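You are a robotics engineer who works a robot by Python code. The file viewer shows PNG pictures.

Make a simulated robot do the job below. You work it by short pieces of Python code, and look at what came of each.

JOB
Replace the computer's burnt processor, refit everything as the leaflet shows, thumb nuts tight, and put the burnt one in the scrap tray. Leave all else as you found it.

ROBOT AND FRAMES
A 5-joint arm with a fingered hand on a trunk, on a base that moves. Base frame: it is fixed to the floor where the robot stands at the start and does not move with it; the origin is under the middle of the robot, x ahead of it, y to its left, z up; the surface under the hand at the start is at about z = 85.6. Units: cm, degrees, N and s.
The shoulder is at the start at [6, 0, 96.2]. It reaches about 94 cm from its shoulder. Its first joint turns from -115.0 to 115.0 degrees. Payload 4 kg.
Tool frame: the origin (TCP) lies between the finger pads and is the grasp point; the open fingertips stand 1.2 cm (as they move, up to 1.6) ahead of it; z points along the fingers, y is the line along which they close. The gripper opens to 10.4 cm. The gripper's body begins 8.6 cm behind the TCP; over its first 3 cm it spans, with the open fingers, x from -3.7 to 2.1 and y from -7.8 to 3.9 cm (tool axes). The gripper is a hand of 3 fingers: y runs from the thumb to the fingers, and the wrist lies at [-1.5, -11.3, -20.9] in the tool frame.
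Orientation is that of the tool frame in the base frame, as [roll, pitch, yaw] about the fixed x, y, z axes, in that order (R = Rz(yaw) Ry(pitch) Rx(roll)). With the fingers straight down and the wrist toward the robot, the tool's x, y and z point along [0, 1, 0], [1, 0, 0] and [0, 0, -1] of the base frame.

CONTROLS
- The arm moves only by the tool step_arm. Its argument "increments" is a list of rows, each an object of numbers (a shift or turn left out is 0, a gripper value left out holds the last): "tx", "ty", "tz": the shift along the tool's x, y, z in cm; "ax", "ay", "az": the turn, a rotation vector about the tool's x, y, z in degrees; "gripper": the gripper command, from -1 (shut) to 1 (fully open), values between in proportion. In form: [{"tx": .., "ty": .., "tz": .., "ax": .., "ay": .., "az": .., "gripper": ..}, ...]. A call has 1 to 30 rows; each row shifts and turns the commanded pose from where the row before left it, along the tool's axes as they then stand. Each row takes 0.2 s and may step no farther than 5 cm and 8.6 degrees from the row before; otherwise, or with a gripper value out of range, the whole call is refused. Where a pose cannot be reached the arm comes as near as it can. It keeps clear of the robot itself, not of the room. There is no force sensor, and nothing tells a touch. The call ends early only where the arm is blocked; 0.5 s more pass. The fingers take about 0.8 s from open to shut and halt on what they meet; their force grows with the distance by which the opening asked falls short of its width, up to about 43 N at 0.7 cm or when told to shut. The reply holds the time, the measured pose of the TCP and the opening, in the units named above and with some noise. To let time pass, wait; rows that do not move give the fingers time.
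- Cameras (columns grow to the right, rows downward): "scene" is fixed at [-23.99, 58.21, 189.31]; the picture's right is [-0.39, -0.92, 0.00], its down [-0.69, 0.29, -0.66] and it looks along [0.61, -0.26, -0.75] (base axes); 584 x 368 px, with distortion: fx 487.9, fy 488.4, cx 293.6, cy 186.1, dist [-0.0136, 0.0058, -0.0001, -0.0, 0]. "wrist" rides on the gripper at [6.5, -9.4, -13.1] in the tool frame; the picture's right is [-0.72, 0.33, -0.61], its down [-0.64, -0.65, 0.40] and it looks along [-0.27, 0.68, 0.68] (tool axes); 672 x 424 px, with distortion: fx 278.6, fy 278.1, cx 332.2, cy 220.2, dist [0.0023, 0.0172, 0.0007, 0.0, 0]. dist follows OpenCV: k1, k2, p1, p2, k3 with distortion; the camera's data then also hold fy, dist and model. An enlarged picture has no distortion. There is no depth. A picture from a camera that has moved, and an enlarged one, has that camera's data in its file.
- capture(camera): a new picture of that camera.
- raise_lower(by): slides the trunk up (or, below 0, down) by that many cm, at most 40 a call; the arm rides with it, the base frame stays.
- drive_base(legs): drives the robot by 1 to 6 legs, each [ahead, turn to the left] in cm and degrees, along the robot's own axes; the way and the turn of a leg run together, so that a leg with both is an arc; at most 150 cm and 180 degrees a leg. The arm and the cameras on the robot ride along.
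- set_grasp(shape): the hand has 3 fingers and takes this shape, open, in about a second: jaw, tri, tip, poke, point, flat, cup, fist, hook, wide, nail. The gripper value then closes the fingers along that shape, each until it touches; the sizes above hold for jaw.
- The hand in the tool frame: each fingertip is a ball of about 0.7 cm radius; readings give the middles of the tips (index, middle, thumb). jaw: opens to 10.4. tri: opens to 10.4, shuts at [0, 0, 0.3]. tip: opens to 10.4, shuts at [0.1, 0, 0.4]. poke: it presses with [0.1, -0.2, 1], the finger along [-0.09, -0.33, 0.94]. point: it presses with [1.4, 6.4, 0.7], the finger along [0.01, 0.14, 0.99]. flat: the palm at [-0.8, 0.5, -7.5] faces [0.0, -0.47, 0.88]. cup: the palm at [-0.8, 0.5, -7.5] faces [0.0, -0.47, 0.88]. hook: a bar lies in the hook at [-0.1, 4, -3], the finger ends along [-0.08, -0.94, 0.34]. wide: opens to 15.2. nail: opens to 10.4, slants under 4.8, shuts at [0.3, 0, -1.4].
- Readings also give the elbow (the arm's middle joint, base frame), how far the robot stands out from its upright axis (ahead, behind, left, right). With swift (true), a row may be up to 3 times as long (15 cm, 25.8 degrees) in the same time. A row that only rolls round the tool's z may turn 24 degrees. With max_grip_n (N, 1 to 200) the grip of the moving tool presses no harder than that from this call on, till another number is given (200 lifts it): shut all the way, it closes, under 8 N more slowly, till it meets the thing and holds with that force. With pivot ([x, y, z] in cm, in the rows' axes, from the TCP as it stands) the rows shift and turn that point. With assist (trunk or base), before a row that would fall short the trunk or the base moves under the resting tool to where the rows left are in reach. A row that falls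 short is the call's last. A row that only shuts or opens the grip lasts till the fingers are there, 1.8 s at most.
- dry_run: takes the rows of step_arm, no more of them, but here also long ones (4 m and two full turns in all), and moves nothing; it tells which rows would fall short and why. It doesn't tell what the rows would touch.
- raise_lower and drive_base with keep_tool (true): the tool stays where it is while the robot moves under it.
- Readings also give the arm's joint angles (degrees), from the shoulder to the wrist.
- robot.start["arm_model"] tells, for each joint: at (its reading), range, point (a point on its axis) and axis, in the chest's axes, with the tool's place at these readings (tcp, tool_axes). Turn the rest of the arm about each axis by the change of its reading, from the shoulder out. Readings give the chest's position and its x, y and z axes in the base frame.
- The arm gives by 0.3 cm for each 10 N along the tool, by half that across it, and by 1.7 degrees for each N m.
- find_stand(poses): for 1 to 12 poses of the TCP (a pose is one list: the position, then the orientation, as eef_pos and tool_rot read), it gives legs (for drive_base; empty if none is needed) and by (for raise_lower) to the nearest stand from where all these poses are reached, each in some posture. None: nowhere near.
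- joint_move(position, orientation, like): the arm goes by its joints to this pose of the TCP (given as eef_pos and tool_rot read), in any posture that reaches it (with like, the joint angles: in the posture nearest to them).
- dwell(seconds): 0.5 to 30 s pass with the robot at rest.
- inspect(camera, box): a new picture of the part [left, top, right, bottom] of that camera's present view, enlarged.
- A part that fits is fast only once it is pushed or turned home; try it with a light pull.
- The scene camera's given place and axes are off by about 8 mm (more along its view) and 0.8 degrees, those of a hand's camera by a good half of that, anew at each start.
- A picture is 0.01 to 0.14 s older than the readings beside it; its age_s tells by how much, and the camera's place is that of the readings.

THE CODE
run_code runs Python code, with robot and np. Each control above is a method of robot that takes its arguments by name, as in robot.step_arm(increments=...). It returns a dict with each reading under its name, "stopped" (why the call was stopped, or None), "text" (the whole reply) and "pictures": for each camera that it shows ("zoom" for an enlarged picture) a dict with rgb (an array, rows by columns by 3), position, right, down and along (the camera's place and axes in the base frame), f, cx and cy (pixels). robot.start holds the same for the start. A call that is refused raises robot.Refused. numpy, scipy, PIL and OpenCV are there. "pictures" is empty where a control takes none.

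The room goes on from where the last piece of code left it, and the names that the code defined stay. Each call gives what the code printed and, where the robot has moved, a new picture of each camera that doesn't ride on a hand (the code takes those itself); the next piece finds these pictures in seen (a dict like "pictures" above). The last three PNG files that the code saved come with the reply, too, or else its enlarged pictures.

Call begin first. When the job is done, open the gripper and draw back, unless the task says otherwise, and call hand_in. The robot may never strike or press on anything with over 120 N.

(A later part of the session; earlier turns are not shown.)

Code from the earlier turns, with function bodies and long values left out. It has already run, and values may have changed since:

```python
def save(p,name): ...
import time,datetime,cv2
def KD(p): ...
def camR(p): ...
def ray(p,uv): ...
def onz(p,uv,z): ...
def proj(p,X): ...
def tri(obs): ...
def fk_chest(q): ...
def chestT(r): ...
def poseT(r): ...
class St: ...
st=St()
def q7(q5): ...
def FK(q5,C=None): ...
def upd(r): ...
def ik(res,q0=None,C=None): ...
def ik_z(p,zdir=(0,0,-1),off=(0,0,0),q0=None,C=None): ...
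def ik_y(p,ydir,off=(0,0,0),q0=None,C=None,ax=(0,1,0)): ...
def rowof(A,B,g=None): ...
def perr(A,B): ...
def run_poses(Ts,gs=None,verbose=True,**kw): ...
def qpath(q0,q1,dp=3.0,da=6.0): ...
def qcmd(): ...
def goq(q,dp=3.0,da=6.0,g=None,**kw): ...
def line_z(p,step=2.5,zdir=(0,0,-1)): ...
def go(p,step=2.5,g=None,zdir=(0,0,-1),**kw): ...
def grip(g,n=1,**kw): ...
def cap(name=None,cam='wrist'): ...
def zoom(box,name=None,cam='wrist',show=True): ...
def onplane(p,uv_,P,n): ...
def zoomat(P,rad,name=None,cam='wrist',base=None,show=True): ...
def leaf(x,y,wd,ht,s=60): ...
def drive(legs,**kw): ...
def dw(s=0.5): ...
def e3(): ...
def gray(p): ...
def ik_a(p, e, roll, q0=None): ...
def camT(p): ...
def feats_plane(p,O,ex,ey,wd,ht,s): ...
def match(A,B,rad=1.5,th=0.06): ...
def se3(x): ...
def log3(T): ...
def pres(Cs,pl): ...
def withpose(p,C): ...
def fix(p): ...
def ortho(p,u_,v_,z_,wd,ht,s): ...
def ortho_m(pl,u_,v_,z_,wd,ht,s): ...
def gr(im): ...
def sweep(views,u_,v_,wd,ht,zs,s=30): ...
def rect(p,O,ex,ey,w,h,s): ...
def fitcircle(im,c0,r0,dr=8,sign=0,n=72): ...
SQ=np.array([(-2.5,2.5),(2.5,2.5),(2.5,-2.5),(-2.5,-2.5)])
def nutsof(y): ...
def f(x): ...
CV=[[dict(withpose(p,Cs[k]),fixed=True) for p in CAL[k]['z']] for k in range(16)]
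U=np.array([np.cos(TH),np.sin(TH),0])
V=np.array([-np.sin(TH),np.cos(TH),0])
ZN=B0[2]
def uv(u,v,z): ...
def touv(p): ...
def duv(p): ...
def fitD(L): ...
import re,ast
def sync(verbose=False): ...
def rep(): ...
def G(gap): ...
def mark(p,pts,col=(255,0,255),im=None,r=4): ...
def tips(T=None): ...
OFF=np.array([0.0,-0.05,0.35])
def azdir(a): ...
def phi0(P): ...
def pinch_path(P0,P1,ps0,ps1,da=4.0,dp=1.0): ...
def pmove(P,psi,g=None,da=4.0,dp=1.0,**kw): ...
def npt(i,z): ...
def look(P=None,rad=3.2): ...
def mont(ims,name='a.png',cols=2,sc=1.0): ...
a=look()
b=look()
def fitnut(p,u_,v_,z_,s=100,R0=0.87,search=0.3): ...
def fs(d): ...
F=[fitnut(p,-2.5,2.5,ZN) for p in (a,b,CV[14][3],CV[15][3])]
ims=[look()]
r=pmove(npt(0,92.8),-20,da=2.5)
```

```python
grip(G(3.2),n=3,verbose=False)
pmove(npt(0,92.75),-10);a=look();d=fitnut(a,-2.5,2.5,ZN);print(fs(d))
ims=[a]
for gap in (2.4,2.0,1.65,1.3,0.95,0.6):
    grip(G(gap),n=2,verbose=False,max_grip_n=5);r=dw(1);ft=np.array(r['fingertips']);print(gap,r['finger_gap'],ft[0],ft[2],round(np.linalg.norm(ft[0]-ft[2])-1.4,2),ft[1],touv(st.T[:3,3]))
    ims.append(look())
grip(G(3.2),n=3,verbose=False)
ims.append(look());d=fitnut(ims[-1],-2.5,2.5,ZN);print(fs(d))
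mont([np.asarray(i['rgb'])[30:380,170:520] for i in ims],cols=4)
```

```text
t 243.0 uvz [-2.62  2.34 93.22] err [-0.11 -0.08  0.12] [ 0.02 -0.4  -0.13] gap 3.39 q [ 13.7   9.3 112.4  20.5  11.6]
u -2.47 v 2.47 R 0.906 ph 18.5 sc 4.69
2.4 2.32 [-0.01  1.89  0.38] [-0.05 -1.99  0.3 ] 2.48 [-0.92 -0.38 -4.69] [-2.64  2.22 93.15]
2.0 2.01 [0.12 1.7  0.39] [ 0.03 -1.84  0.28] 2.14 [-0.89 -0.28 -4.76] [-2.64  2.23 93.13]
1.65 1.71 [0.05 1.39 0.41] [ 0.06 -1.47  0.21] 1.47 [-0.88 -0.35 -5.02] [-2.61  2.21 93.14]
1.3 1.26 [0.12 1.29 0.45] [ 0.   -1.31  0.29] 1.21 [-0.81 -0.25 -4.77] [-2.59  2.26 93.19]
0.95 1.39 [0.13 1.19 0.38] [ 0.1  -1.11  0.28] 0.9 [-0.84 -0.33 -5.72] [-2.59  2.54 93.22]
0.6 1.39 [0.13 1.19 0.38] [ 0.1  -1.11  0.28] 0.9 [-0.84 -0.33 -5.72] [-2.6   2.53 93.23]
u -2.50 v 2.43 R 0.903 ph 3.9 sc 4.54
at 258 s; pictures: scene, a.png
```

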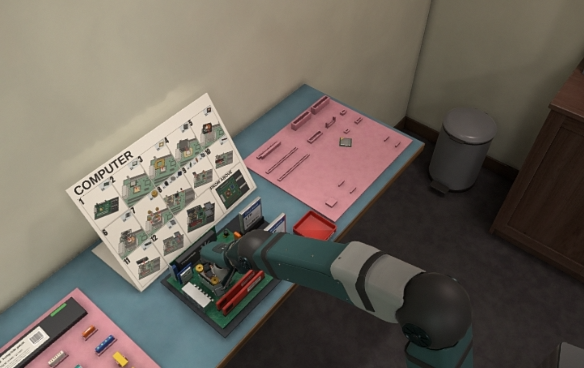

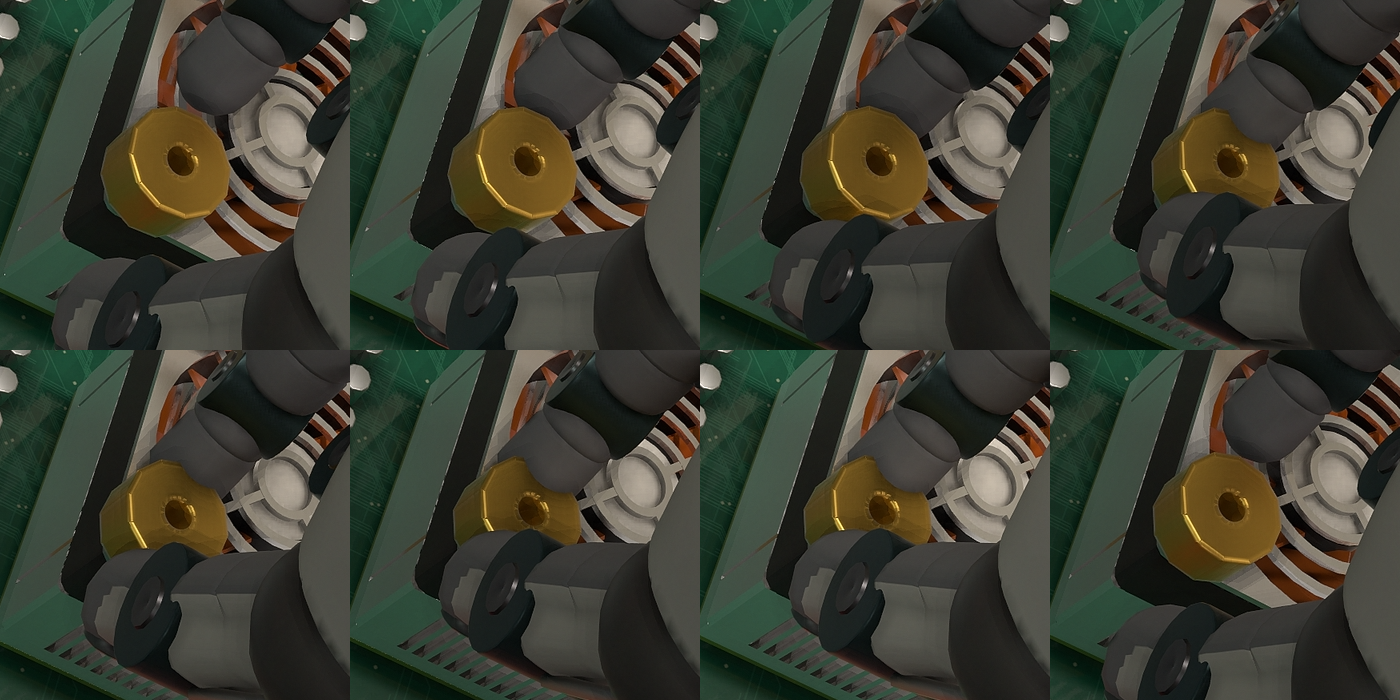

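```python
def ftxt():
    ft=np.array(st.r['fingertips']);return 'gap %.2f sp %.2f'%(st.r['finger_gap'],np.linalg.norm(ft[0]-ft[2])-1.4)+' '+str(ft[0])+str(ft[2])
pmove(npt(0,92.75),-30,verbose=False);ims=[look()];print(fs(fitnut(ims[-1],-2.5,2.5,ZN)))
grip(G(1.1),n=4,verbose=False,max_grip_n=5);print(ftxt());ims.append(look())
for psi in (-20,-10,0,10,20,30):
    pmove(npt(0,92.75),psi,da=2.5,verbose=False);ims.append(look());print(psi,ftxt(),fs(fitnut(ims[-1],-2.5,2.5,ZN)),duv(perr(st.Tc,st.T)[0]))
grip(G(3.2),n=4,verbose=False);ims.append(look());print(fs(fitnut(ims[-1],-2.5,2.5,ZN)))
pmove(npt(0,92.8),-30,verbose=False);ims.append(look());print(fs(fitnut(ims[-1],-2.5,2.5,ZN)))
mont([ortho(p,-2.5,2.5,ZN,3.2,3.2,90) for p in ims],'b.png',5)
```

```text
u -2.39 v 2.51 R 0.896 ph 5.4 sc 4.74
gap 1.39 sp 0.87 [0.09 1.24 0.38][-0.06 -1.02  0.2 ]
-20 gap 1.10 sp 0.74 [0.1  1.06 0.3 ][-0.29 -1.04  0.19] u -2.52 v 2.53 R 0.845 ph 15.6 sc 2.92 [-0.06 -0.32  0.07]
-10 gap 1.22 sp 1.20 [0.08 1.27 0.41][ 0.07 -1.32  0.24] u -2.50 v 2.51 R 0.902 ph 2.3 sc 2.57 [-0.04 -0.11  0.12]
0 gap 1.22 sp 1.33 [0.09 1.4  0.44][ 0.07 -1.32  0.24] u -2.52 v 2.49 R 0.906 ph 10.8 sc 3.36 [-0.18 -0.23  0.13]
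10 gap 1.12 sp 1.13 [0.16 1.26 0.4 ][-0.03 -1.26  0.33] u -2.51 v 2.43 R 0.919 ph 0.2 sc 2.13 [-0.1  -0.01  0.15]
20 gap 0.87 sp 0.93 [0.16 1.26 0.4 ][-0.01 -1.06  0.2 ] u -2.48 v 2.33 R 0.921 ph 7.9 sc 2.27 [-0.14 -0.09  0.31]
30 gap 0.86 sp 1.08 [0.01 1.31 0.46][ 0.08 -1.16  0.27] u -2.45 v 2.31 R 0.903 ph 11.9 sc 2.28 [-0.04 -0.01  0.03]
u -2.50 v 2.35 R 0.900 ph 11.1 sc 4.99
u -2.54 v 2.50 R 0.895 ph 10.5 sc 5.09
at 281 s; pictures: scene, b.png
```

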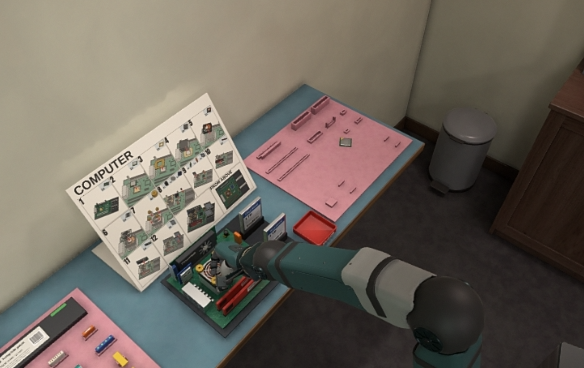

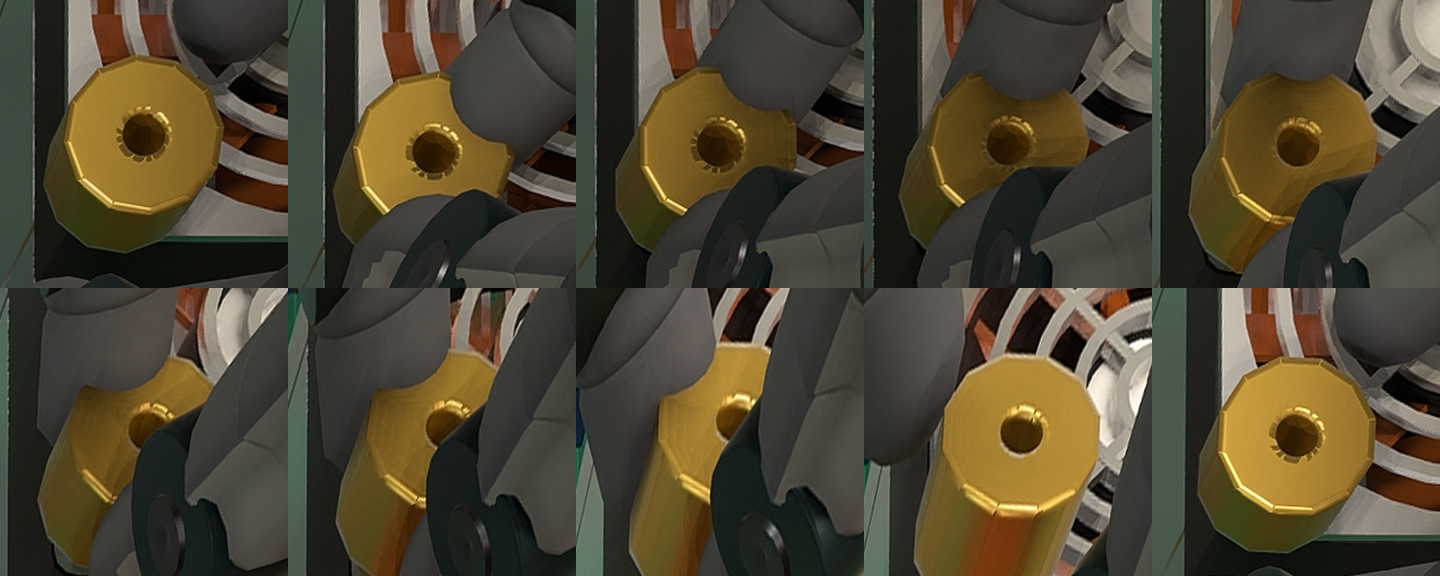

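```python
def posttip(k,i):
    u_,v_=SQ[i];im=ortho_m(CV[k],u_,v_,ZN,1.0,1.0,150).astype(float)
    b=cv2.GaussianBlur(im[...,2],(0,0),4);yy,xx=np.mgrid[:150,:150];b[np.hypot(xx-75,yy-75)>30]=0
    m=b>0.75*b.max();cy,cx=yy[m].mean(),xx[m].mean()
    P=uv(u_-(cy-75)/150,v_-(cx-75)/150,ZN);return CV[k][0],proj(CV[k][0],P)[0]
for i in range(4):
    X,e=tri([posttip(k,i) for k in (0,5,6,7,13)]);print(touv(X),e)
# reference picture of the grille
GREF=ortho_m(CV[5],0,0,92.0,7,7,60)
yy,xx=np.mgrid[:420,:420];rr=np.hypot(xx-210,yy-210)/60
prof=[GREF[...,2][(rr>r)&(rr<r+.05)].mean() for r in np.arange(0,3,.05)];print(np.round(prof).astype(int))
def height_from(p,d,i):
    P=uv(d['u'],d['v'],d['z']);o=np.array(p['position']);dr=P-o;A=uv(*SQ[i],0)
    t=((A-o)[:2]@dr[:2])/(dr[:2]@dr[:2]);X=o+dr*t;return X[2],np.linalg.norm((X-A)[:2])
def nutlook(i,z):
    p=look(uv(*SQ[i],z-0.3));d=fitnut(p,*SQ[i],z,R0=0.9);d['z']=z;d['h'],d['lat']=height_from(p,d,i);d['p']=p;return d
def stroke(i,z,a,b,gap=1.1,dz=0.0,N=5,show=None):
    pmove(npt(i,z),a,da=5,verbose=False)
    grip(G(gap),n=5,verbose=False,max_grip_n=N);s0=ftxt()
    pmove(npt(i,z+dz),b,da=3,verbose=False);s1=ftxt();e=duv(perr(st.Tc,st.T)[0])
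    if show is not None: show.append(look())
    grip(G(3.2),n=4,verbose=False)
    return s0[:16],s1[:16],e
ims=[];t0=time.time()
for k in range(3):
    s=stroke(0,92.8,-30,30);d=nutlook(0,ZN);print(s,fs(d),round(d['h'],2),round(d['lat'],2),time.time()-t0);ims.append(d['p'])
mont([np.asarray(i['rgb'])[30:400,140:540] for i in ims],cols=3)
```

```text
[-2.49  2.49 92.86] [0.01 0.01 0.02 0.02 0.01]
[ 2.51  2.49 92.88] [0.02 0.01 0.02 0.01 0.01]
[ 2.52 -2.51 92.85] [0.02 0.01 0.01 0.01 0.02]
[-2.48 -2.5  92.83] [0.01 0.01 0.01 0.01 0.  ]
[200 200 199 198 197 194 190 185 181 178 211 234 234 213 186 187 187 185 193 164 107 196 237 237 177  67  56  57  58  58  53  70 193 236 236 172  63  59  60
  62  67  68  85 198 236 236 171  75  72  77  68  66  67  60 114 205 212 207 206 207]
('gap 1.00 sp 0.84', 'gap 0.67 sp 1.04', array([-0.14, -0.01, -0.04])) u -2.44 v 2.45 R 0.907 ph 9.3 sc 4.58 93.35 0.03 39.12629747390747
('gap 1.22 sp 0.95', 'gap 1.25 sp 0.76', array([-0.25,  0.02,  0.04])) u -2.44 v 2.33 R 0.907 ph 20.1 sc 4.88 93.37 0.14 91.52799010276794
('gap 1.33 sp 1.02', 'gap 1.15 sp 1.29', array([0.1 , 0.12, 0.09])) u -2.26 v 2.28 R 0.913 ph 11.9 sc 5.13 93.48 0.13 138.1898536682129
at 315 s; pictures: scene, a.png
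```

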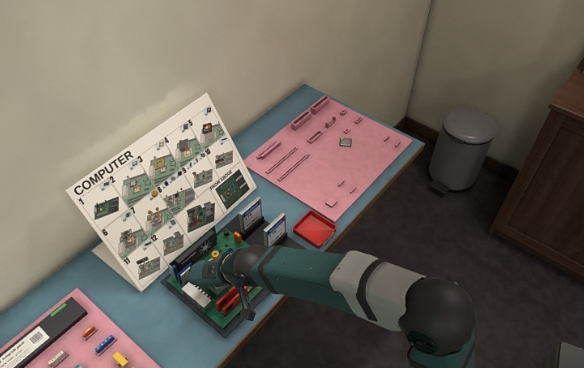

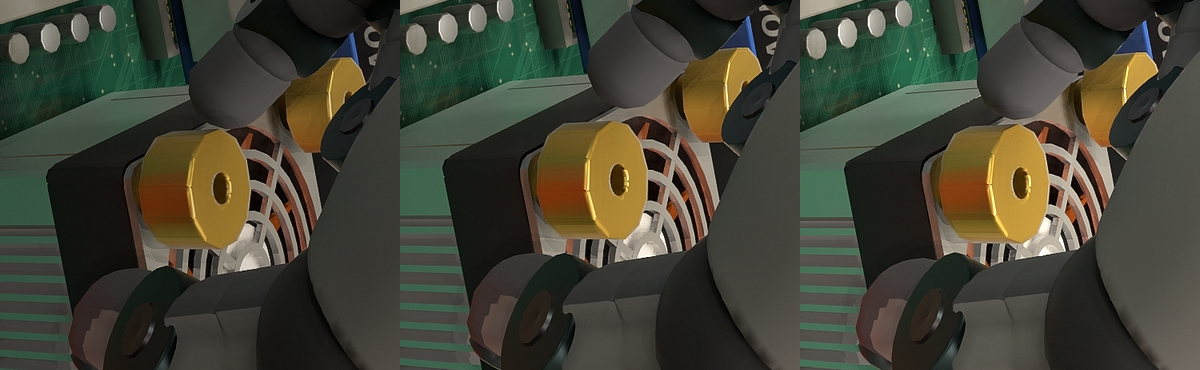

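```python
def grille_tpl(s,size=6.4):
    n=int(size*s);yy,xx=(np.mgrid[:n,:n]-n/2)/s;rr=np.hypot(xx,yy);T=np.zeros((n,n),np.float32)
    for r in (0.585,1.15,1.71,2.27): T[np.abs(rr-r)<.08]=1
    T[(np.minimum(np.abs(xx-yy),np.abs(xx+yy))<.08*1.414)&(rr>.55)]=1
    T[rr>2.77]=1;T[(np.abs(xx)>3)|(np.abs(yy)>3)]=0
    M_=((rr>1.0)&(rr<2.95))
    return T,M_
def refine_grille(p,z=92.0,s=60,c=(0,0),verbose=False):
    T,M_=grille_tpl(s);im=ortho(p,c[0],c[1],z,6.4+0.8,6.4+0.8,s).astype(np.float32)
    val=(im.sum(2)>0);b=im[...,2]
    hp=lambda a:cv2.GaussianBlur(a,(0,0),1.0)-cv2.GaussianBlur(a,(0,0),6)
    bb=np.clip(hp(np.log(b+30)),-.4,.4)*cv2.erode(val.astype(np.uint8),np.ones((21,21),np.uint8))
    R=cv2.matchTemplate(bb.astype(np.float32),(hp(T)*M_).astype(np.float32),cv2.TM_CCORR)
    y,x=np.unravel_index(R.argmax(),R.shape);o=(im.shape[0]-T.shape[0])/2
    def sub(a,i): return 0 if i in(0,len(a)-1) else .5*(a[i-1]-a[i+1])/(a[i-1]-2*a[i]+a[i+1])
    du=-(y+sub(R[:,x],y)-o)/s;dv=-(x+sub(R[y],x)-o)/s
    q=dict(p);q['position']=np.array(p['position'])-U*du-V*dv
    if verbose:print('grille shift',round(du,3),round(dv,3),round(float(R.max())))
    return q
def nutlook(i,z,ref=True):
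    p=look(uv(*SQ[i],z-0.3))
    if ref:p=refine_grille(p)
    d=fitnut(p,*SQ[i],z,R0=0.9);d['z']=z;d['h'],d['lat']=height_from(p,d,i);d['p']=p;return d
for p in [a,b]+ims:
    q=refine_grille(p,verbose=True);d=fitnut(q,*SQ[0],ZN,R0=.9);d['z']=ZN;print(fs(d),height_from(q,d,0))
pmove(npt(0,92.9),0,da=5,verbose=False);d0=nutlook(0,ZN+.1);print(fs(d0),d0['h'],d0['lat'])
grip(G(1.1),n=5,verbose=False,max_grip_n=5);print(ftxt());i1=look()
pmove(npt(0,93.3),0,dp=.1);print(ftxt());i2=look()
pmove(npt(0,92.95),0,dp=.1,verbose=False);grip(G(3.2),n=4,verbose=False);d=nutlook(0,ZN+.1);print(fs(d),d['h'],d['lat'])
mont([np.asarray(i['rgb'])[30:400,140:540] for i in (d0['p'],i1,i2,d['p'])],cols=4)
```

```text
grille shift 0.021 -0.041 911
u -2.49 v 2.52 R 0.906 ph 18.5 sc 4.69 (np.float64(93.29803649536643), np.float64(0.015842829939040994))
grille shift 0.005 -0.014 1491
u -2.47 v 2.50 R 0.889 ph 11.7 sc 4.60 (np.float64(93.33986671800872), np.float64(0.018634099964316912))
grille shift 0.033 -0.067 1053
u -2.48 v 2.52 R 0.909 ph 9.7 sc 4.58 (np.float64(93.31443348987095), np.float64(0.024221585453057422))
grille shift 0.024 -0.175 1046
u -2.46 v 2.50 R 0.907 ph 19.9 sc 4.89 (np.float64(93.32601195651779), np.float64(0.016362573851606086))
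grille shift 0.185 -0.218 884
u -2.44 v 2.50 R 0.914 ph 11.8 sc 5.13 (np.float64(93.33830892169044), np.float64(0.016252822631786953))
u -2.59 v 2.55 R 0.911 ph 12.1 sc 4.85 93.28592447935405 0.004000251305341782
gap 1.15 sp 1.28 [0.02 1.37 0.42][-0.06 -1.31  0.28]
t 321.5 uvz [-2.5   2.38 93.63] err [ 0.   -0.09 -0.02] [ 0.   -0.1  -0.07] gap 1.31 q [ 12.8   9.6 110.5  22.8  -0.1]
gap 1.31 sp 1.22 [0.01 1.3  0.44][-0.06 -1.31  0.28]
u -2.57 v 2.54 R 0.902 ph 0.5 sc 4.73 93.31064003234907 0.0033012632679551668
at 325 s; pictures: scene, a.png
```

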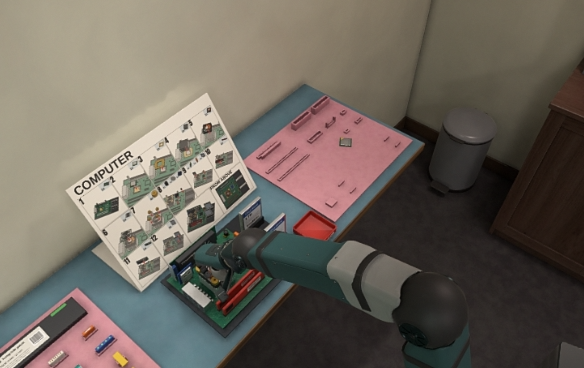

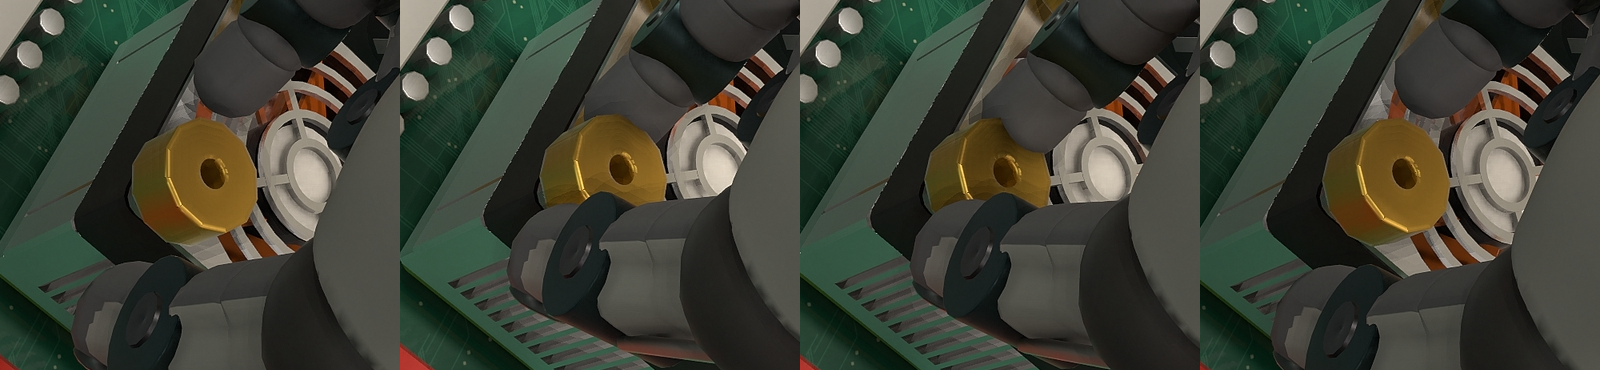

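```python
class Seq:
    def __init__(s): s.T=[];s.g=[];s.cur=st.Tc;s.q=qcmd()
    def add(s,T,g=None): s.T.append(T);s.g.append(g);s.cur=T
    def hold(s,g=None,n=1):
        for k in range(n): s.add(s.cur,g if k==0 else None)
        return s
    def pinch(s,P,psi,da=5.0,dp=1.0,g=None):
        P0=(s.cur@np.r_[OFF,1])[:3];d=duv(s.cur[:3,1]);f0=phi0(P0);f1=phi0(P);a0=np.degrees(np.arctan2(d[1],d[0]));a1=f1+psi
        n=max(1,int(np.ceil(abs(a1-a0)/da-1e-3)),int(np.ceil(np.linalg.norm(P-P0)/dp-1e-3)))
        for k in range(1,n+1):
            s.q,e=ik_y(P0+(P-P0)*k/n,azdir(a0+(a1-a0)*k/n),OFF,q0=s.q);assert e<.02,(e,s.q);s.add(FK(s.q),g if k==1 else None)
        return s
    def run(s,**kw): return run_poses(s.T,s.g,**kw)
def qstroke(i,z,a,b,gap=1.1,dz=0.0,N=5,opn=3.0):
    s=Seq().hold(G(opn),2).pinch(npt(i,z),a,da=5.5).hold(None,1).hold(G(gap),3).pinch(npt(i,z+dz),b,da=5.5)
    s.run(verbose=False,max_grip_n=N)
def unscrew(i,n,h0,a=-33,b=22,z=None):
    ims=[];t0=time.time();free=False
    for k in range(n):
        qstroke(i,h0-0.5,a,b,dz=0.25);d=nutlook(i,h0);ims.append(d['p'])
        print(k,ftxt()[:16],fs(d),'h %.3f lat %.2f'%(d['h'],d['lat']),'t',st.r['time'],round(time.time()-t0))
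        if abs(d['h']-h0)>0.1 or d['lat']>0.1: print('CHANGE');free=True;break
        h0=0.5*h0+0.5*d['h']+0.01
    mont([np.asarray(i['rgb'])[30:400,140:540] for i in ims[-6:]],cols=3)
    return h0,free
unscrew(0,6,93.35)
```

```text
0 gap 1.14 sp 1.05 u -2.48 v 2.51 R 0.912 ph 13.4 sc 2.96 h 93.359 lat 0.01 t 335.0 34
1 gap 0.75 sp 1.06 u -2.52 v 2.49 R 0.923 ph 16.4 sc 2.47 h 93.351 lat 0.01 t 342.1 65
2 gap 1.36 sp 0.88 u -2.52 v 2.50 R 0.925 ph 23.4 sc 2.21 h 93.351 lat 0.01 t 349.4 87
3 gap 1.53 sp 1.32 u -2.47 v 2.51 R 0.896 ph 1.9 sc 3.29 h 93.385 lat 0.02 t 357.1 105
4 gap 0.68 sp 0.91 u -2.50 v 2.49 R 0.921 ph 19.9 sc 2.16 h 93.390 lat 0.01 t 364.7 121
5 gap 0.97 sp 1.00 u -2.51 v 2.51 R 0.922 ph 20.4 sc 2.33 h 93.388 lat 0.00 t 372.1 142
at 372 s; pictures: scene, a.png
```

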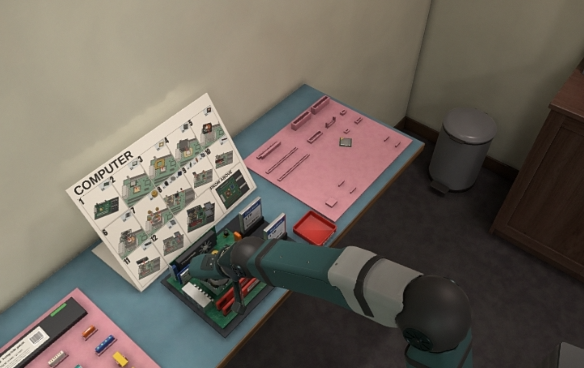

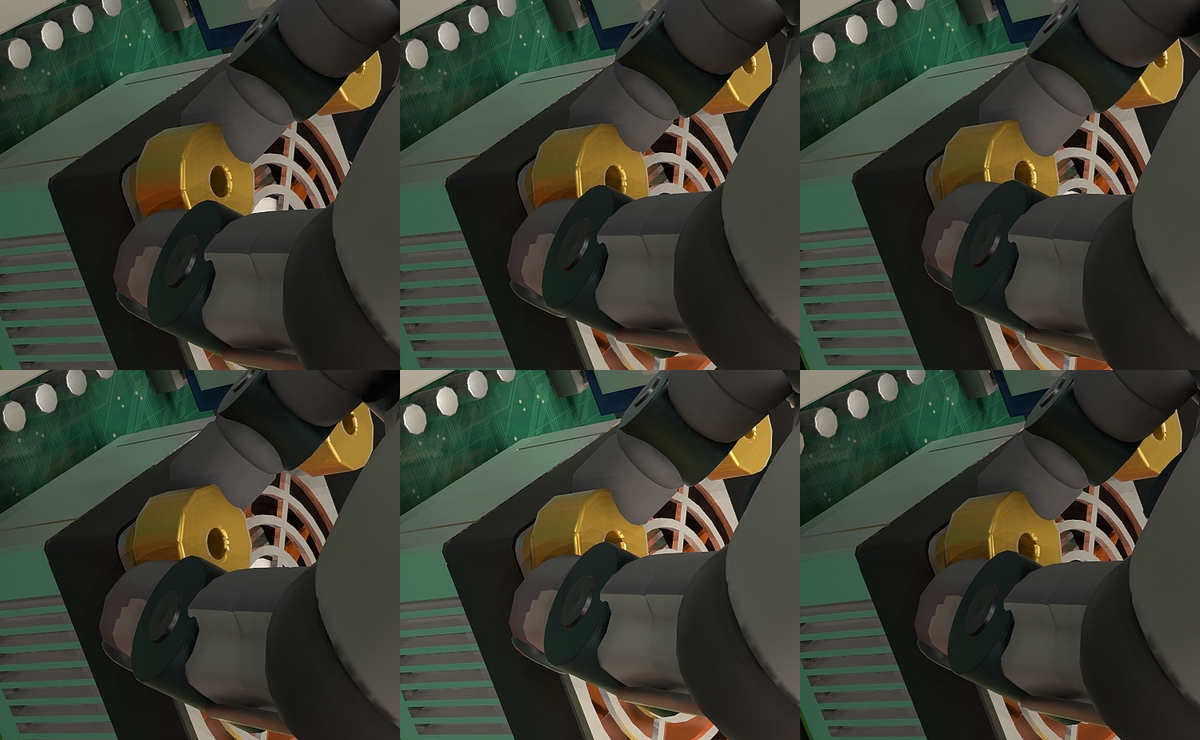

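```python
unscrew(0,9,93.40)
```

```text
0 gap 1.16 sp 0.95 u -2.46 v 2.51 R 0.888 ph 9.5 sc 2.51 h 93.425 lat 0.02 t 379.2 29
1 gap 1.10 sp 0.72 u -2.51 v 2.49 R 0.923 ph 22.3 sc 2.28 h 93.421 lat 0.01 t 386.6 63
2 gap 1.07 sp 0.93 u -2.48 v 2.51 R 0.898 ph 28.5 sc 2.95 h 93.442 lat 0.02 t 394.1 100
3 gap 1.00 sp 0.89 u -2.53 v 2.51 R 0.929 ph 12.9 sc 2.45 h 93.426 lat 0.01 t 401.4 133
4 gap 0.69 sp 0.99 u -2.46 v 2.51 R 0.893 ph 13.5 sc 2.94 h 93.473 lat 0.02 t 408.8 164
5 gap 1.17 sp 0.83 u -2.48 v 2.52 R 0.895 ph 1.8 sc 3.06 h 93.480 lat 0.02 t 416.2 197
6 gap 0.98 sp 0.75 u -2.51 v 2.50 R 0.927 ph 18.0 sc 2.43 h 93.477 lat 0.01 t 423.4 228
7 gap 1.20 sp 0.82 u -2.50 v 2.51 R 0.916 ph 9.2 sc 2.47 h 93.491 lat 0.01 t 430.9 257
8 gap 1.25 sp 0.84 u -2.51 v 2.51 R 0.916 ph 19.0 sc 2.58 h 93.493 lat 0.01 t 437.9 280
at 438 s; pictures: scene, a.png
```

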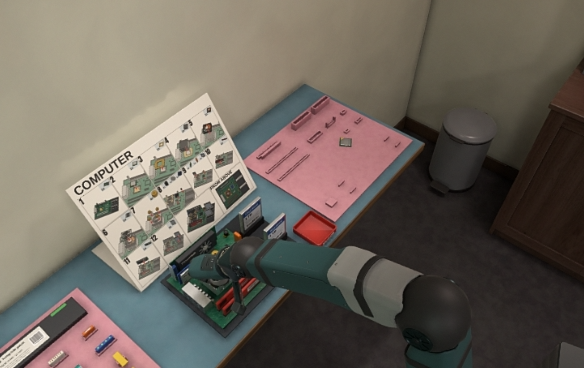

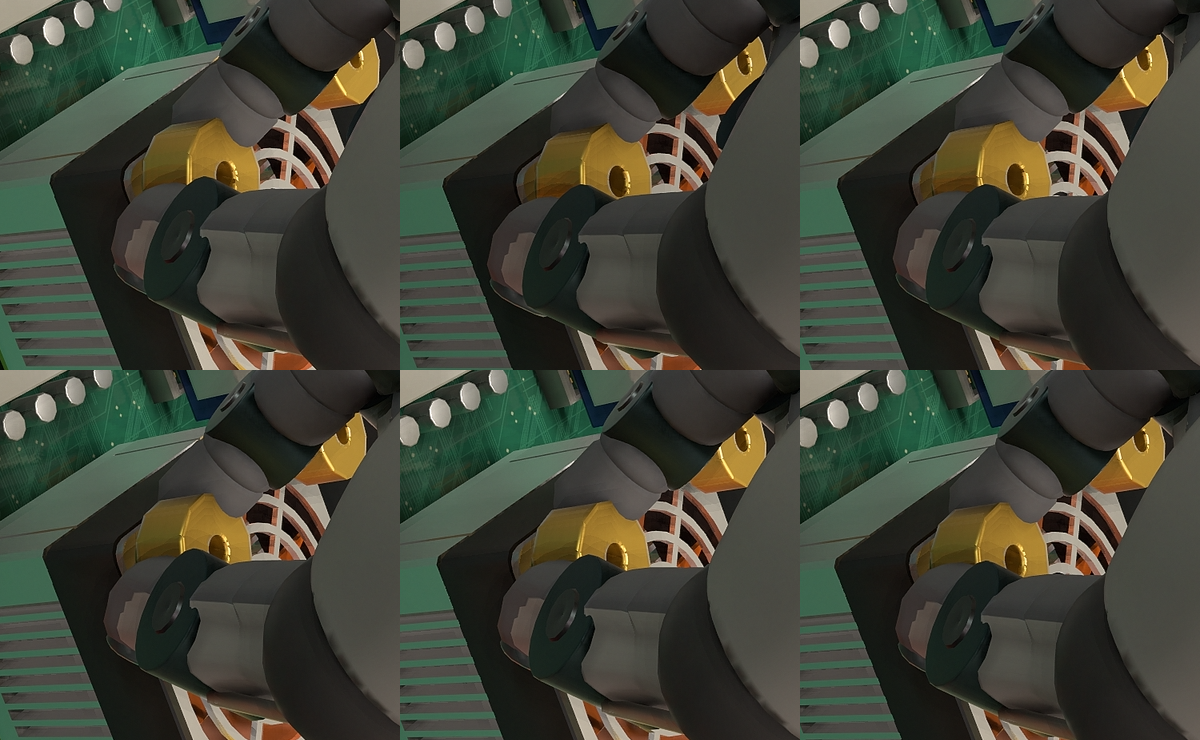

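```python
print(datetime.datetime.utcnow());print(unscrew(0,10,93.51));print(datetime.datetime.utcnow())
```

```text
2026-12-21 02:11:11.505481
0 gap 0.69 sp 0.93 u -2.48 v 2.50 R 0.907 ph 15.8 sc 2.73 h 93.520 lat 0.01 t 445.9 33
1 gap 0.97 sp 0.90 u -2.51 v 2.48 R 0.900 ph 6.9 sc 2.64 h 93.527 lat 0.02 t 453.5 63
2 gap 1.16 sp 0.69 u -2.53 v 2.49 R 0.899 ph 10.4 sc 2.57 h 93.520 lat 0.02 t 460.8 88
3 gap 0.91 sp 0.69 u -2.82 v 2.59 R 0.888 ph 18.5 sc 1.29 h 93.287 lat 0.04 t 468.2 113
CHANGE
(np.float64(93.53796134699881), True)
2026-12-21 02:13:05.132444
at 468 s; pictures: scene, a.png
```

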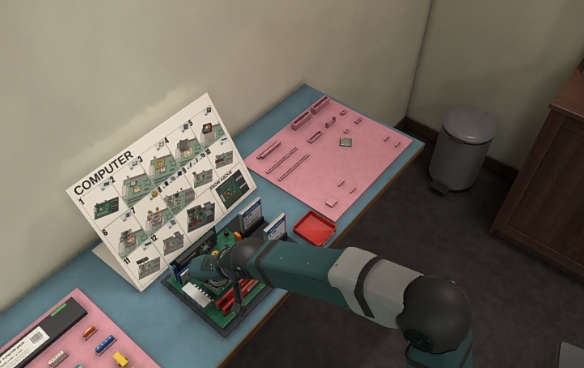

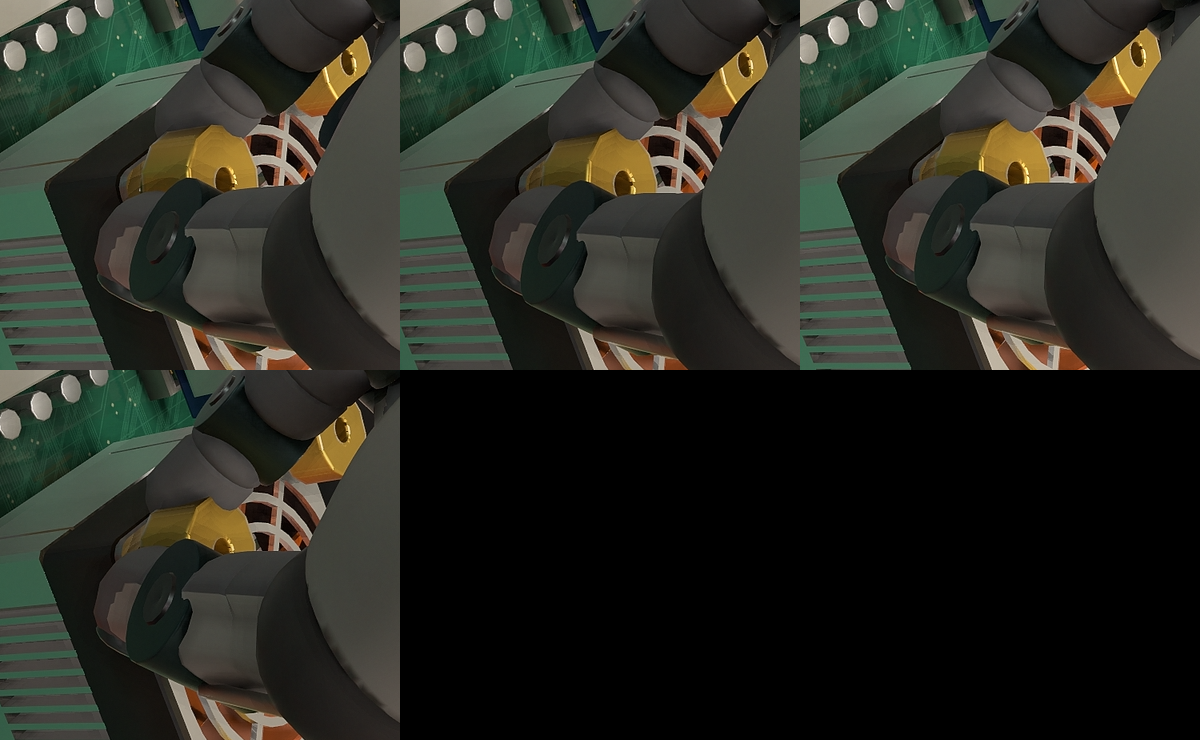

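```python
def unscrew(i,n,h0,a=-35,b=24,dz=0.2,tmax=420):
    ims=[];t0=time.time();free=False
    for k in range(n):
        qstroke(i,h0-0.55,a,b,dz=dz);d=nutlook(i,h0);tag=ftxt()[:16]
        if d['score']<1.9:
            ims.append(d['p']);grip(G(3.0),n=2,verbose=False);d=nutlook(i,h0);tag+=' opened'
        ims.append(d['p'])
        print(k,tag,'sc %.1f h %.3f lat %.2f'%(d['score'],d['h'],d['lat']))
        if abs(d['h']-h0)>0.08 or d['lat']>0.07: print('CHANGE',fs(d));free=True;break
        h0=0.5*h0+0.5*d['h']+0.011
        if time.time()-t0>tmax:break
    mont([np.asarray(i['rgb'])[30:400,140:540] for i in ims[-3:]],cols=3)
    print('h0',round(h0,3),'t',st.r['time'],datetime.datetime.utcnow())
    return h0,free
h0,free=unscrew(0,16,93.55)
```

```text
0 gap 1.14 sp 0.87 sc 3.4 h 93.525 lat 0.02
1 gap 0.89 sp 1.28 opened sc 1.8 h 93.610 lat 0.38
CHANGE u -2.57 v 2.12 R 0.866 ph 11.8 sc 1.81
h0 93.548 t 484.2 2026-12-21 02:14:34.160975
at 484 s; pictures: scene, a.png
```

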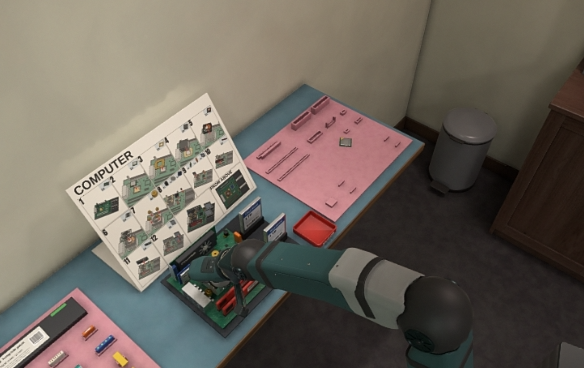

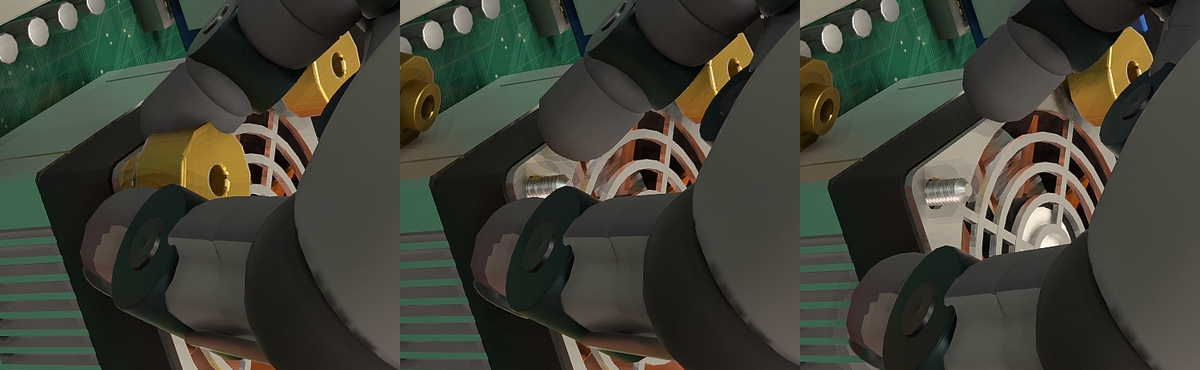

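```python
pmove(npt(0,96),0,dp=1.0)
go(uv(-2,1,100));dw(.5)
a=look(uv(-1,3.5,88),5)
q=ik_a(uv(1,-3,102),75,-15);goq(q);dw(.5)
b=look(uv(-1,3.5,88),5)
c=zoomat(uv(0,3,89),8,cam='scene')
mont([a,b,c])
```

```text
t 485.9 uvz [-2.65  2.96 96.06] err [-0.15  0.49 -0.29] [ 0.3  -0.09 -0.01] gap 2.59 q [ 12.3   8.  108.3  26.6   0.5]
t 486.6 uvz [-2.36  1.41 99.52] err [-0.36  0.41 -0.48] [ 0.2  -0.1   0.08] gap 2.59 q [ 14.    6.5 104.2  32.2   0.3]
t 488.6 uvz [  0.67  -2.49 101.64] err [-0.33  0.51 -0.36] [ 0.18 -0.16 -0.11] gap 2.66 q [ 17.   26.2  69.2  69.6 -14.4]
at 489 s; pictures: scene, a.png
```

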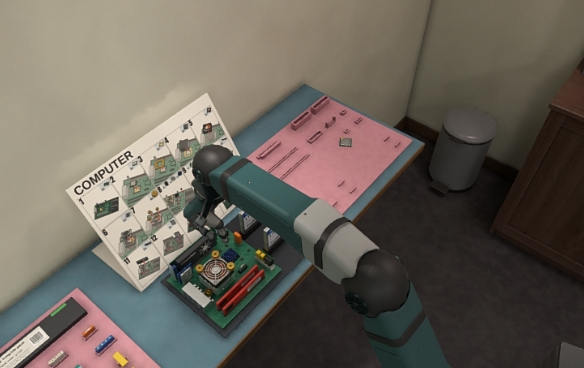

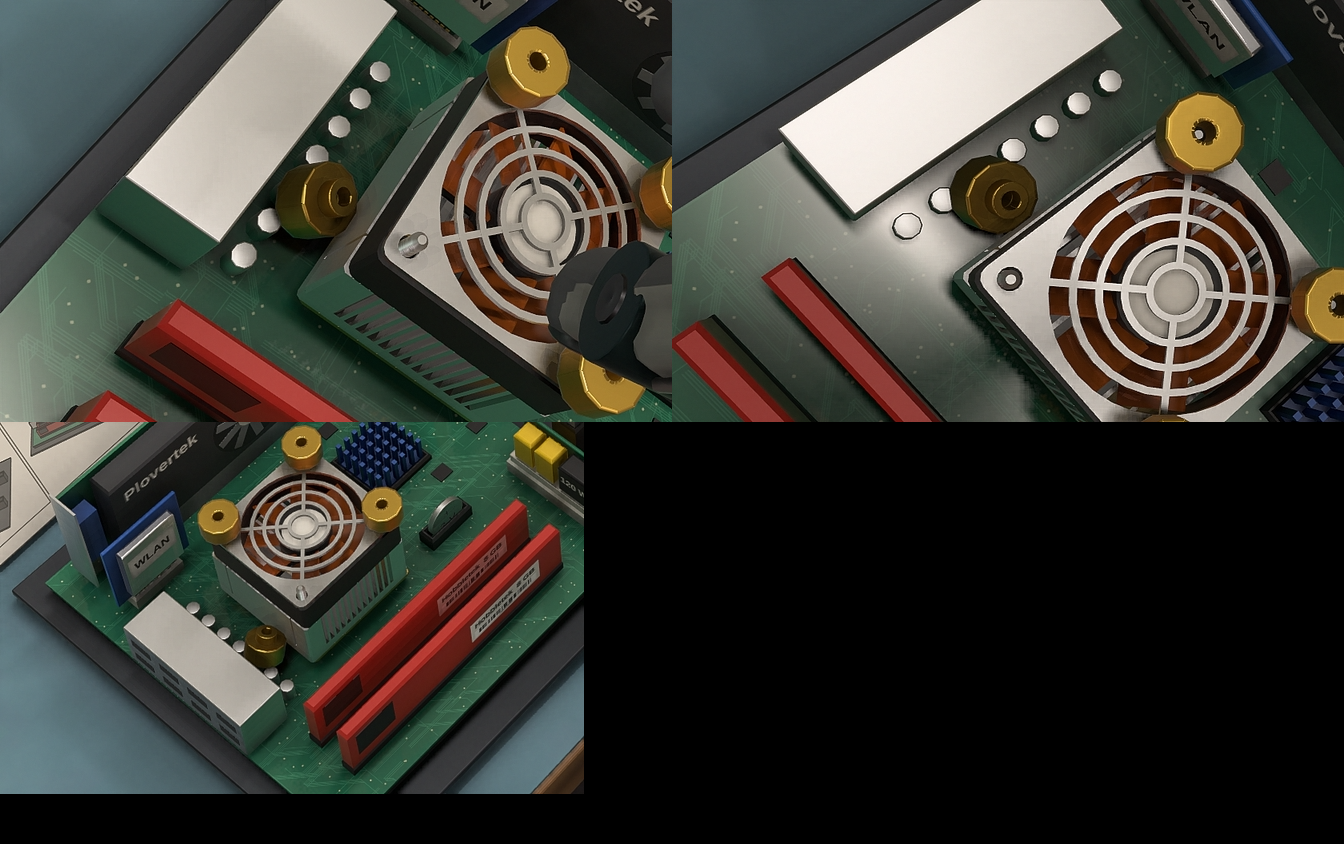

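```python
NV=[a,b]
for l in st.log[-75:]:
    dp,dr=perr(l[1],l[2]);print(l[0],duv(dp),duv(dr))
sync(True)
def dr_pose(rows):
    t=robot.dry_run(increments=rows)['text'];return np.array(ast.literal_eval(t[t.index('[['):t.index(']]')+2]))
rows=[dict(tx=5,ty=0,tz=0,ax=0,ay=5,az=6)]*20
T=st.Tc.copy()
for r_ in rows: T=T@se3(np.array([r_[k] for k in('tx','ty','tz','ax','ay','az')],float))
print(dr_pose(rows),tips(T))
```

```text
220.5 [0.01 0.07 0.05] [ 0.02 -0.4  -0.07]
222.1 [ 0.03 -0.07  0.12] [ 0.01 -0.3  -0.05]
224.2 [ 0.01 -0.06  0.12] [-0.08 -0.06 -0.1 ]
224.6 [ 0.   -0.01 -0.03] [-0.08 -0.06 -0.  ]
226.3 [0.01 0.14 0.07] [-0.08 -0.06 -0.  ]
228.0 [ 0.13 -0.12  0.03] [ 0.17 -0.05 -0.37]
229.5 [ 0.09 -0.19  0.02] [-0.05 -0.19 -0.11]
231.6 [ 0.4  -0.11  0.07] [-0.2  -0.14 -0.12]
232.9 [-0.04 -0.11  0.07] [-0.02 -0.   -0.14]
233.9 [-0.18  0.09  0.09] [ 0.1   0.   -0.36]
235.8 [0.01 0.05 0.12] [ 0.01 -0.11 -0.01]
236.3 [ 0.08 -0.04  0.19] [ 0.01 -0.11  0.  ]
238.0 [ 0.03 -0.1   0.31] [-0.03 -0.19 -0.04]
240.5 [ 0.03 -0.1   0.17] [-0.3   0.1  -0.03]
242.1 [-0.03  0.01 -0.05] [-0.14 -0.06 -0.05]
243.0 [-0.11 -0.08  0.12] [ 0.02 -0.4  -0.13]
244.4 [-0.12 -0.2   0.05] [ 0.04 -0.31 -0.32]
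246.4 [-0.13 -0.18  0.03] [ 0.04 -0.31 -0.32]
248.4 [-0.12 -0.18  0.03] [ 0.04 -0.31 -0.32]
250.8 [-0.1  -0.16  0.1 ] [ 0.04 -0.31 -0.22]
253.5 [-0.15 -0.16  0.03] [ 0.13 -0.32 -0.22]
255.2 [-0.09  0.1   0.13] [ 0.13 -0.32 -0.22]
257.7 [-0.1   0.07  0.07] [ 0.12 -0.42 -0.33]
259.2 [-0.18 -0.15  0.1 ] [ 0.06 -0.24 -0.27]
261.1 [-0.18 -0.31  0.21] [-0.07 -0.06 -0.33]
262.9 [-0.06 -0.32  0.07] [-0.02  0.   -0.12]
265.1 [-0.04 -0.11  0.12] [-0.16 -0.28  0.03]
267.8 [-0.18 -0.23  0.13] [ 0.2  -0.09 -0.13]
269.3 [-0.1  -0.01  0.15] [-0.   -0.1   0.17]
271.9 [-0.14 -0.09  0.31] [ 0.14 -0.05 -0.19]
274.6 [-0.04 -0.01  0.03] [ 0.01 -0.1   0.01]
277.4 [-0.1  -0.07 -0.06] [ 0.01 -0.1  -0.09]
281.0 [-0.05 -0.23  0.13] [-0.21 -0.1   0.03]
281.2 [-0.05 -0.25  0.13] [-0.21 -0.1  -0.01]
283.3 [-0.19 -0.1  -0.02] [0.01 0.1  0.01]
288.1 [-0.14 -0.01 -0.04] [ 0.03 -0.09 -0.04]
289.9 [-0.07 -0.11 -0.07] [ 0.03 -0.09 -0.04]
293.1 [-0.12 -0.09  0.03] [-0.04  0.02 -0.04]
295.2 [-0.03  0.09  0.18] [ 0.05 -0.03  0.06]
301.3 [-0.25  0.02  0.04] [ 0.1  -0.04 -0.15]
303.3 [-0.02  0.12 -0.02] [ 0.15 -0.12 -0.11]
306.4 [-0.14 -0.19  0.1 ] [ 0.01 -0.32 -0.06]
308.1 [-0.22 -0.09  0.04] [-0.08 -0.06  0.22]
313.7 [0.1  0.12 0.09] [ 0.03 -0.31  0.15]
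315.3 [-0.05  0.05 -0.26] [ 0.02 -0.1   0.07]
317.2 [-0.04  0.09  0.05] [ 0.   -0.1  -0.04]
318.7 [-0.05  0.08  0.1 ] [ 0.01 -0.2  -0.04]
321.5 [ 0.   -0.09 -0.02] [ 0.   -0.1  -0.07]
322.7 [-0.05 -0.05  0.19] [ 0.01 -0.2  -0.03]
324.5 [-0.04  0.12 -0.05] [ 0.   -0.1  -0.03]
335.0 [-0.18 -0.06  0.04] [-0.35  0.05  0.11]
342.1 [-0.1   0.05 -0.14] [-0.18 -0.08  0.07]
349.4 [ 0.06  0.04 -0.02] [-0.31 -0.04  0.06]
357.1 [-0.09  0.14 -0.19] [ 0.04 -0.09 -0.1 ]
364.7 [-0.09  0.05 -0.05] [-0.13  0.05  0.05]
372.1 [ 0.05  0.03 -0.09] [-0.05 -0.13 -0.1 ]
379.2 [-0.11 -0.   -0.23] [-0.05 -0.13 -0.01]
386.6 [-0.12  0.05 -0.29] [-0.14 -0.17  0.2 ]
394.1 [-0.14  0.01 -0.26] [-0.05 -0.13 -0.01]
401.4 [ 0.06  0.07 -0.1 ] [0.   0.   0.07]
408.8 [-0.15  0.16 -0.36] [-0.21  0.22  0.39]
416.2 [-0.27  0.15 -0.27] [ 0.13 -0.05 -0.08]
423.4 [-0.03  0.07 -0.36] [0.   0.   0.16]
430.9 [-0.32  0.05 -0.31] [-0.09 -0.04  0.38]
437.9 [-0.27  0.06 -0.35] [0.02 0.22 0.1 ]
445.9 [-0.2   0.12 -0.28] [-0.04  0.09  0.23]
453.5 [-0.2   0.18 -0.32] [0.   0.   0.27]
460.8 [-0.23  0.35 -0.42] [ 0.32  0.04 -0.07]
468.2 [-0.11  0.24 -0.34] [ 0.17 -0.13  0.28]
475.7 [-0.13  0.28 -0.36] [ 0.26  0.02 -0.27]
483.0 [-0.34  0.24 -0.36] [0.04 0.02 0.22]
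484.2 [-0.33  0.21 -0.36] [0.13 0.06 0.12]
485.9 [-0.15  0.49 -0.29] [ 0.3  -0.09 -0.01]
486.6 [-0.36  0.41 -0.48] [ 0.2  -0.1   0.08]
488.6 [-0.33  0.51 -0.36] [ 0.18 -0.16 -0.11]
sync [-0.37  0.25 -0.4 ] [-0.12 -0.05 -0.09] 0.08206688830635755
[[ 77.6 105.4 118.8]
 [ 74.7 103.9 123.5]
 [ 78.2 108.  122.4]] [[ 77.56 105.38 118.7 ]
 [ 74.75 103.88 123.57]
 [ 78.16 107.96 122.39]]
at 489 s; pictures: scene
```

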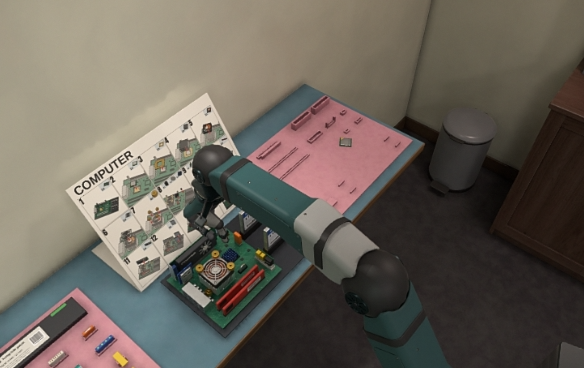

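```python
_rp=run_poses
def lsync():
    ft=np.array(st.r['fingertips']);P=dr_pose([dict(tx=0)])
    d=(P-(ft@st.Tc[:3,:3].T+st.Tc[:3,3])).mean(0)
    if np.abs(d).max()>0.06: sync()
P=uv(-1.3,3.8,88.3)
NV=[refine_grille(p,verbose=True) for p in NV]
for pos,e,roll in ((uv(1,2,101),70,-35),(uv(0,-2,102),70,10),(uv(-1,5,100),45,-20)):
    goq(ik_a(pos,e,roll),verbose=False);dw(.5);p=look(uv(-0.8,2.5,89.5),4);NV.append(refine_grille(p,verbose=True))
def crop(p,P,rad,s=120):
    d=np.array(P)-p['position'];d/=np.linalg.norm(d);ey=U-d*(U@d);ey/=np.linalg.norm(ey);ex=np.cross(d,ey)
    im=rect(p,np.array(P),ex,ey,2*rad,2*rad,s)
    return im,(np.array(P),ex,ey,im.shape[0],s,p)
CR=[crop(p,P,1.8) for p in NV]
mont([c[0] for c in CR],cols=3)
```

```text
grille shift 0.052 -0.108 3644
grille shift -0.002 -0.194 5170
grille shift 0.092 -0.138 3752
grille shift 0.092 -0.079 4982
grille shift -0.105 -0.15 3411
at 496 s; pictures: scene, a.png
```

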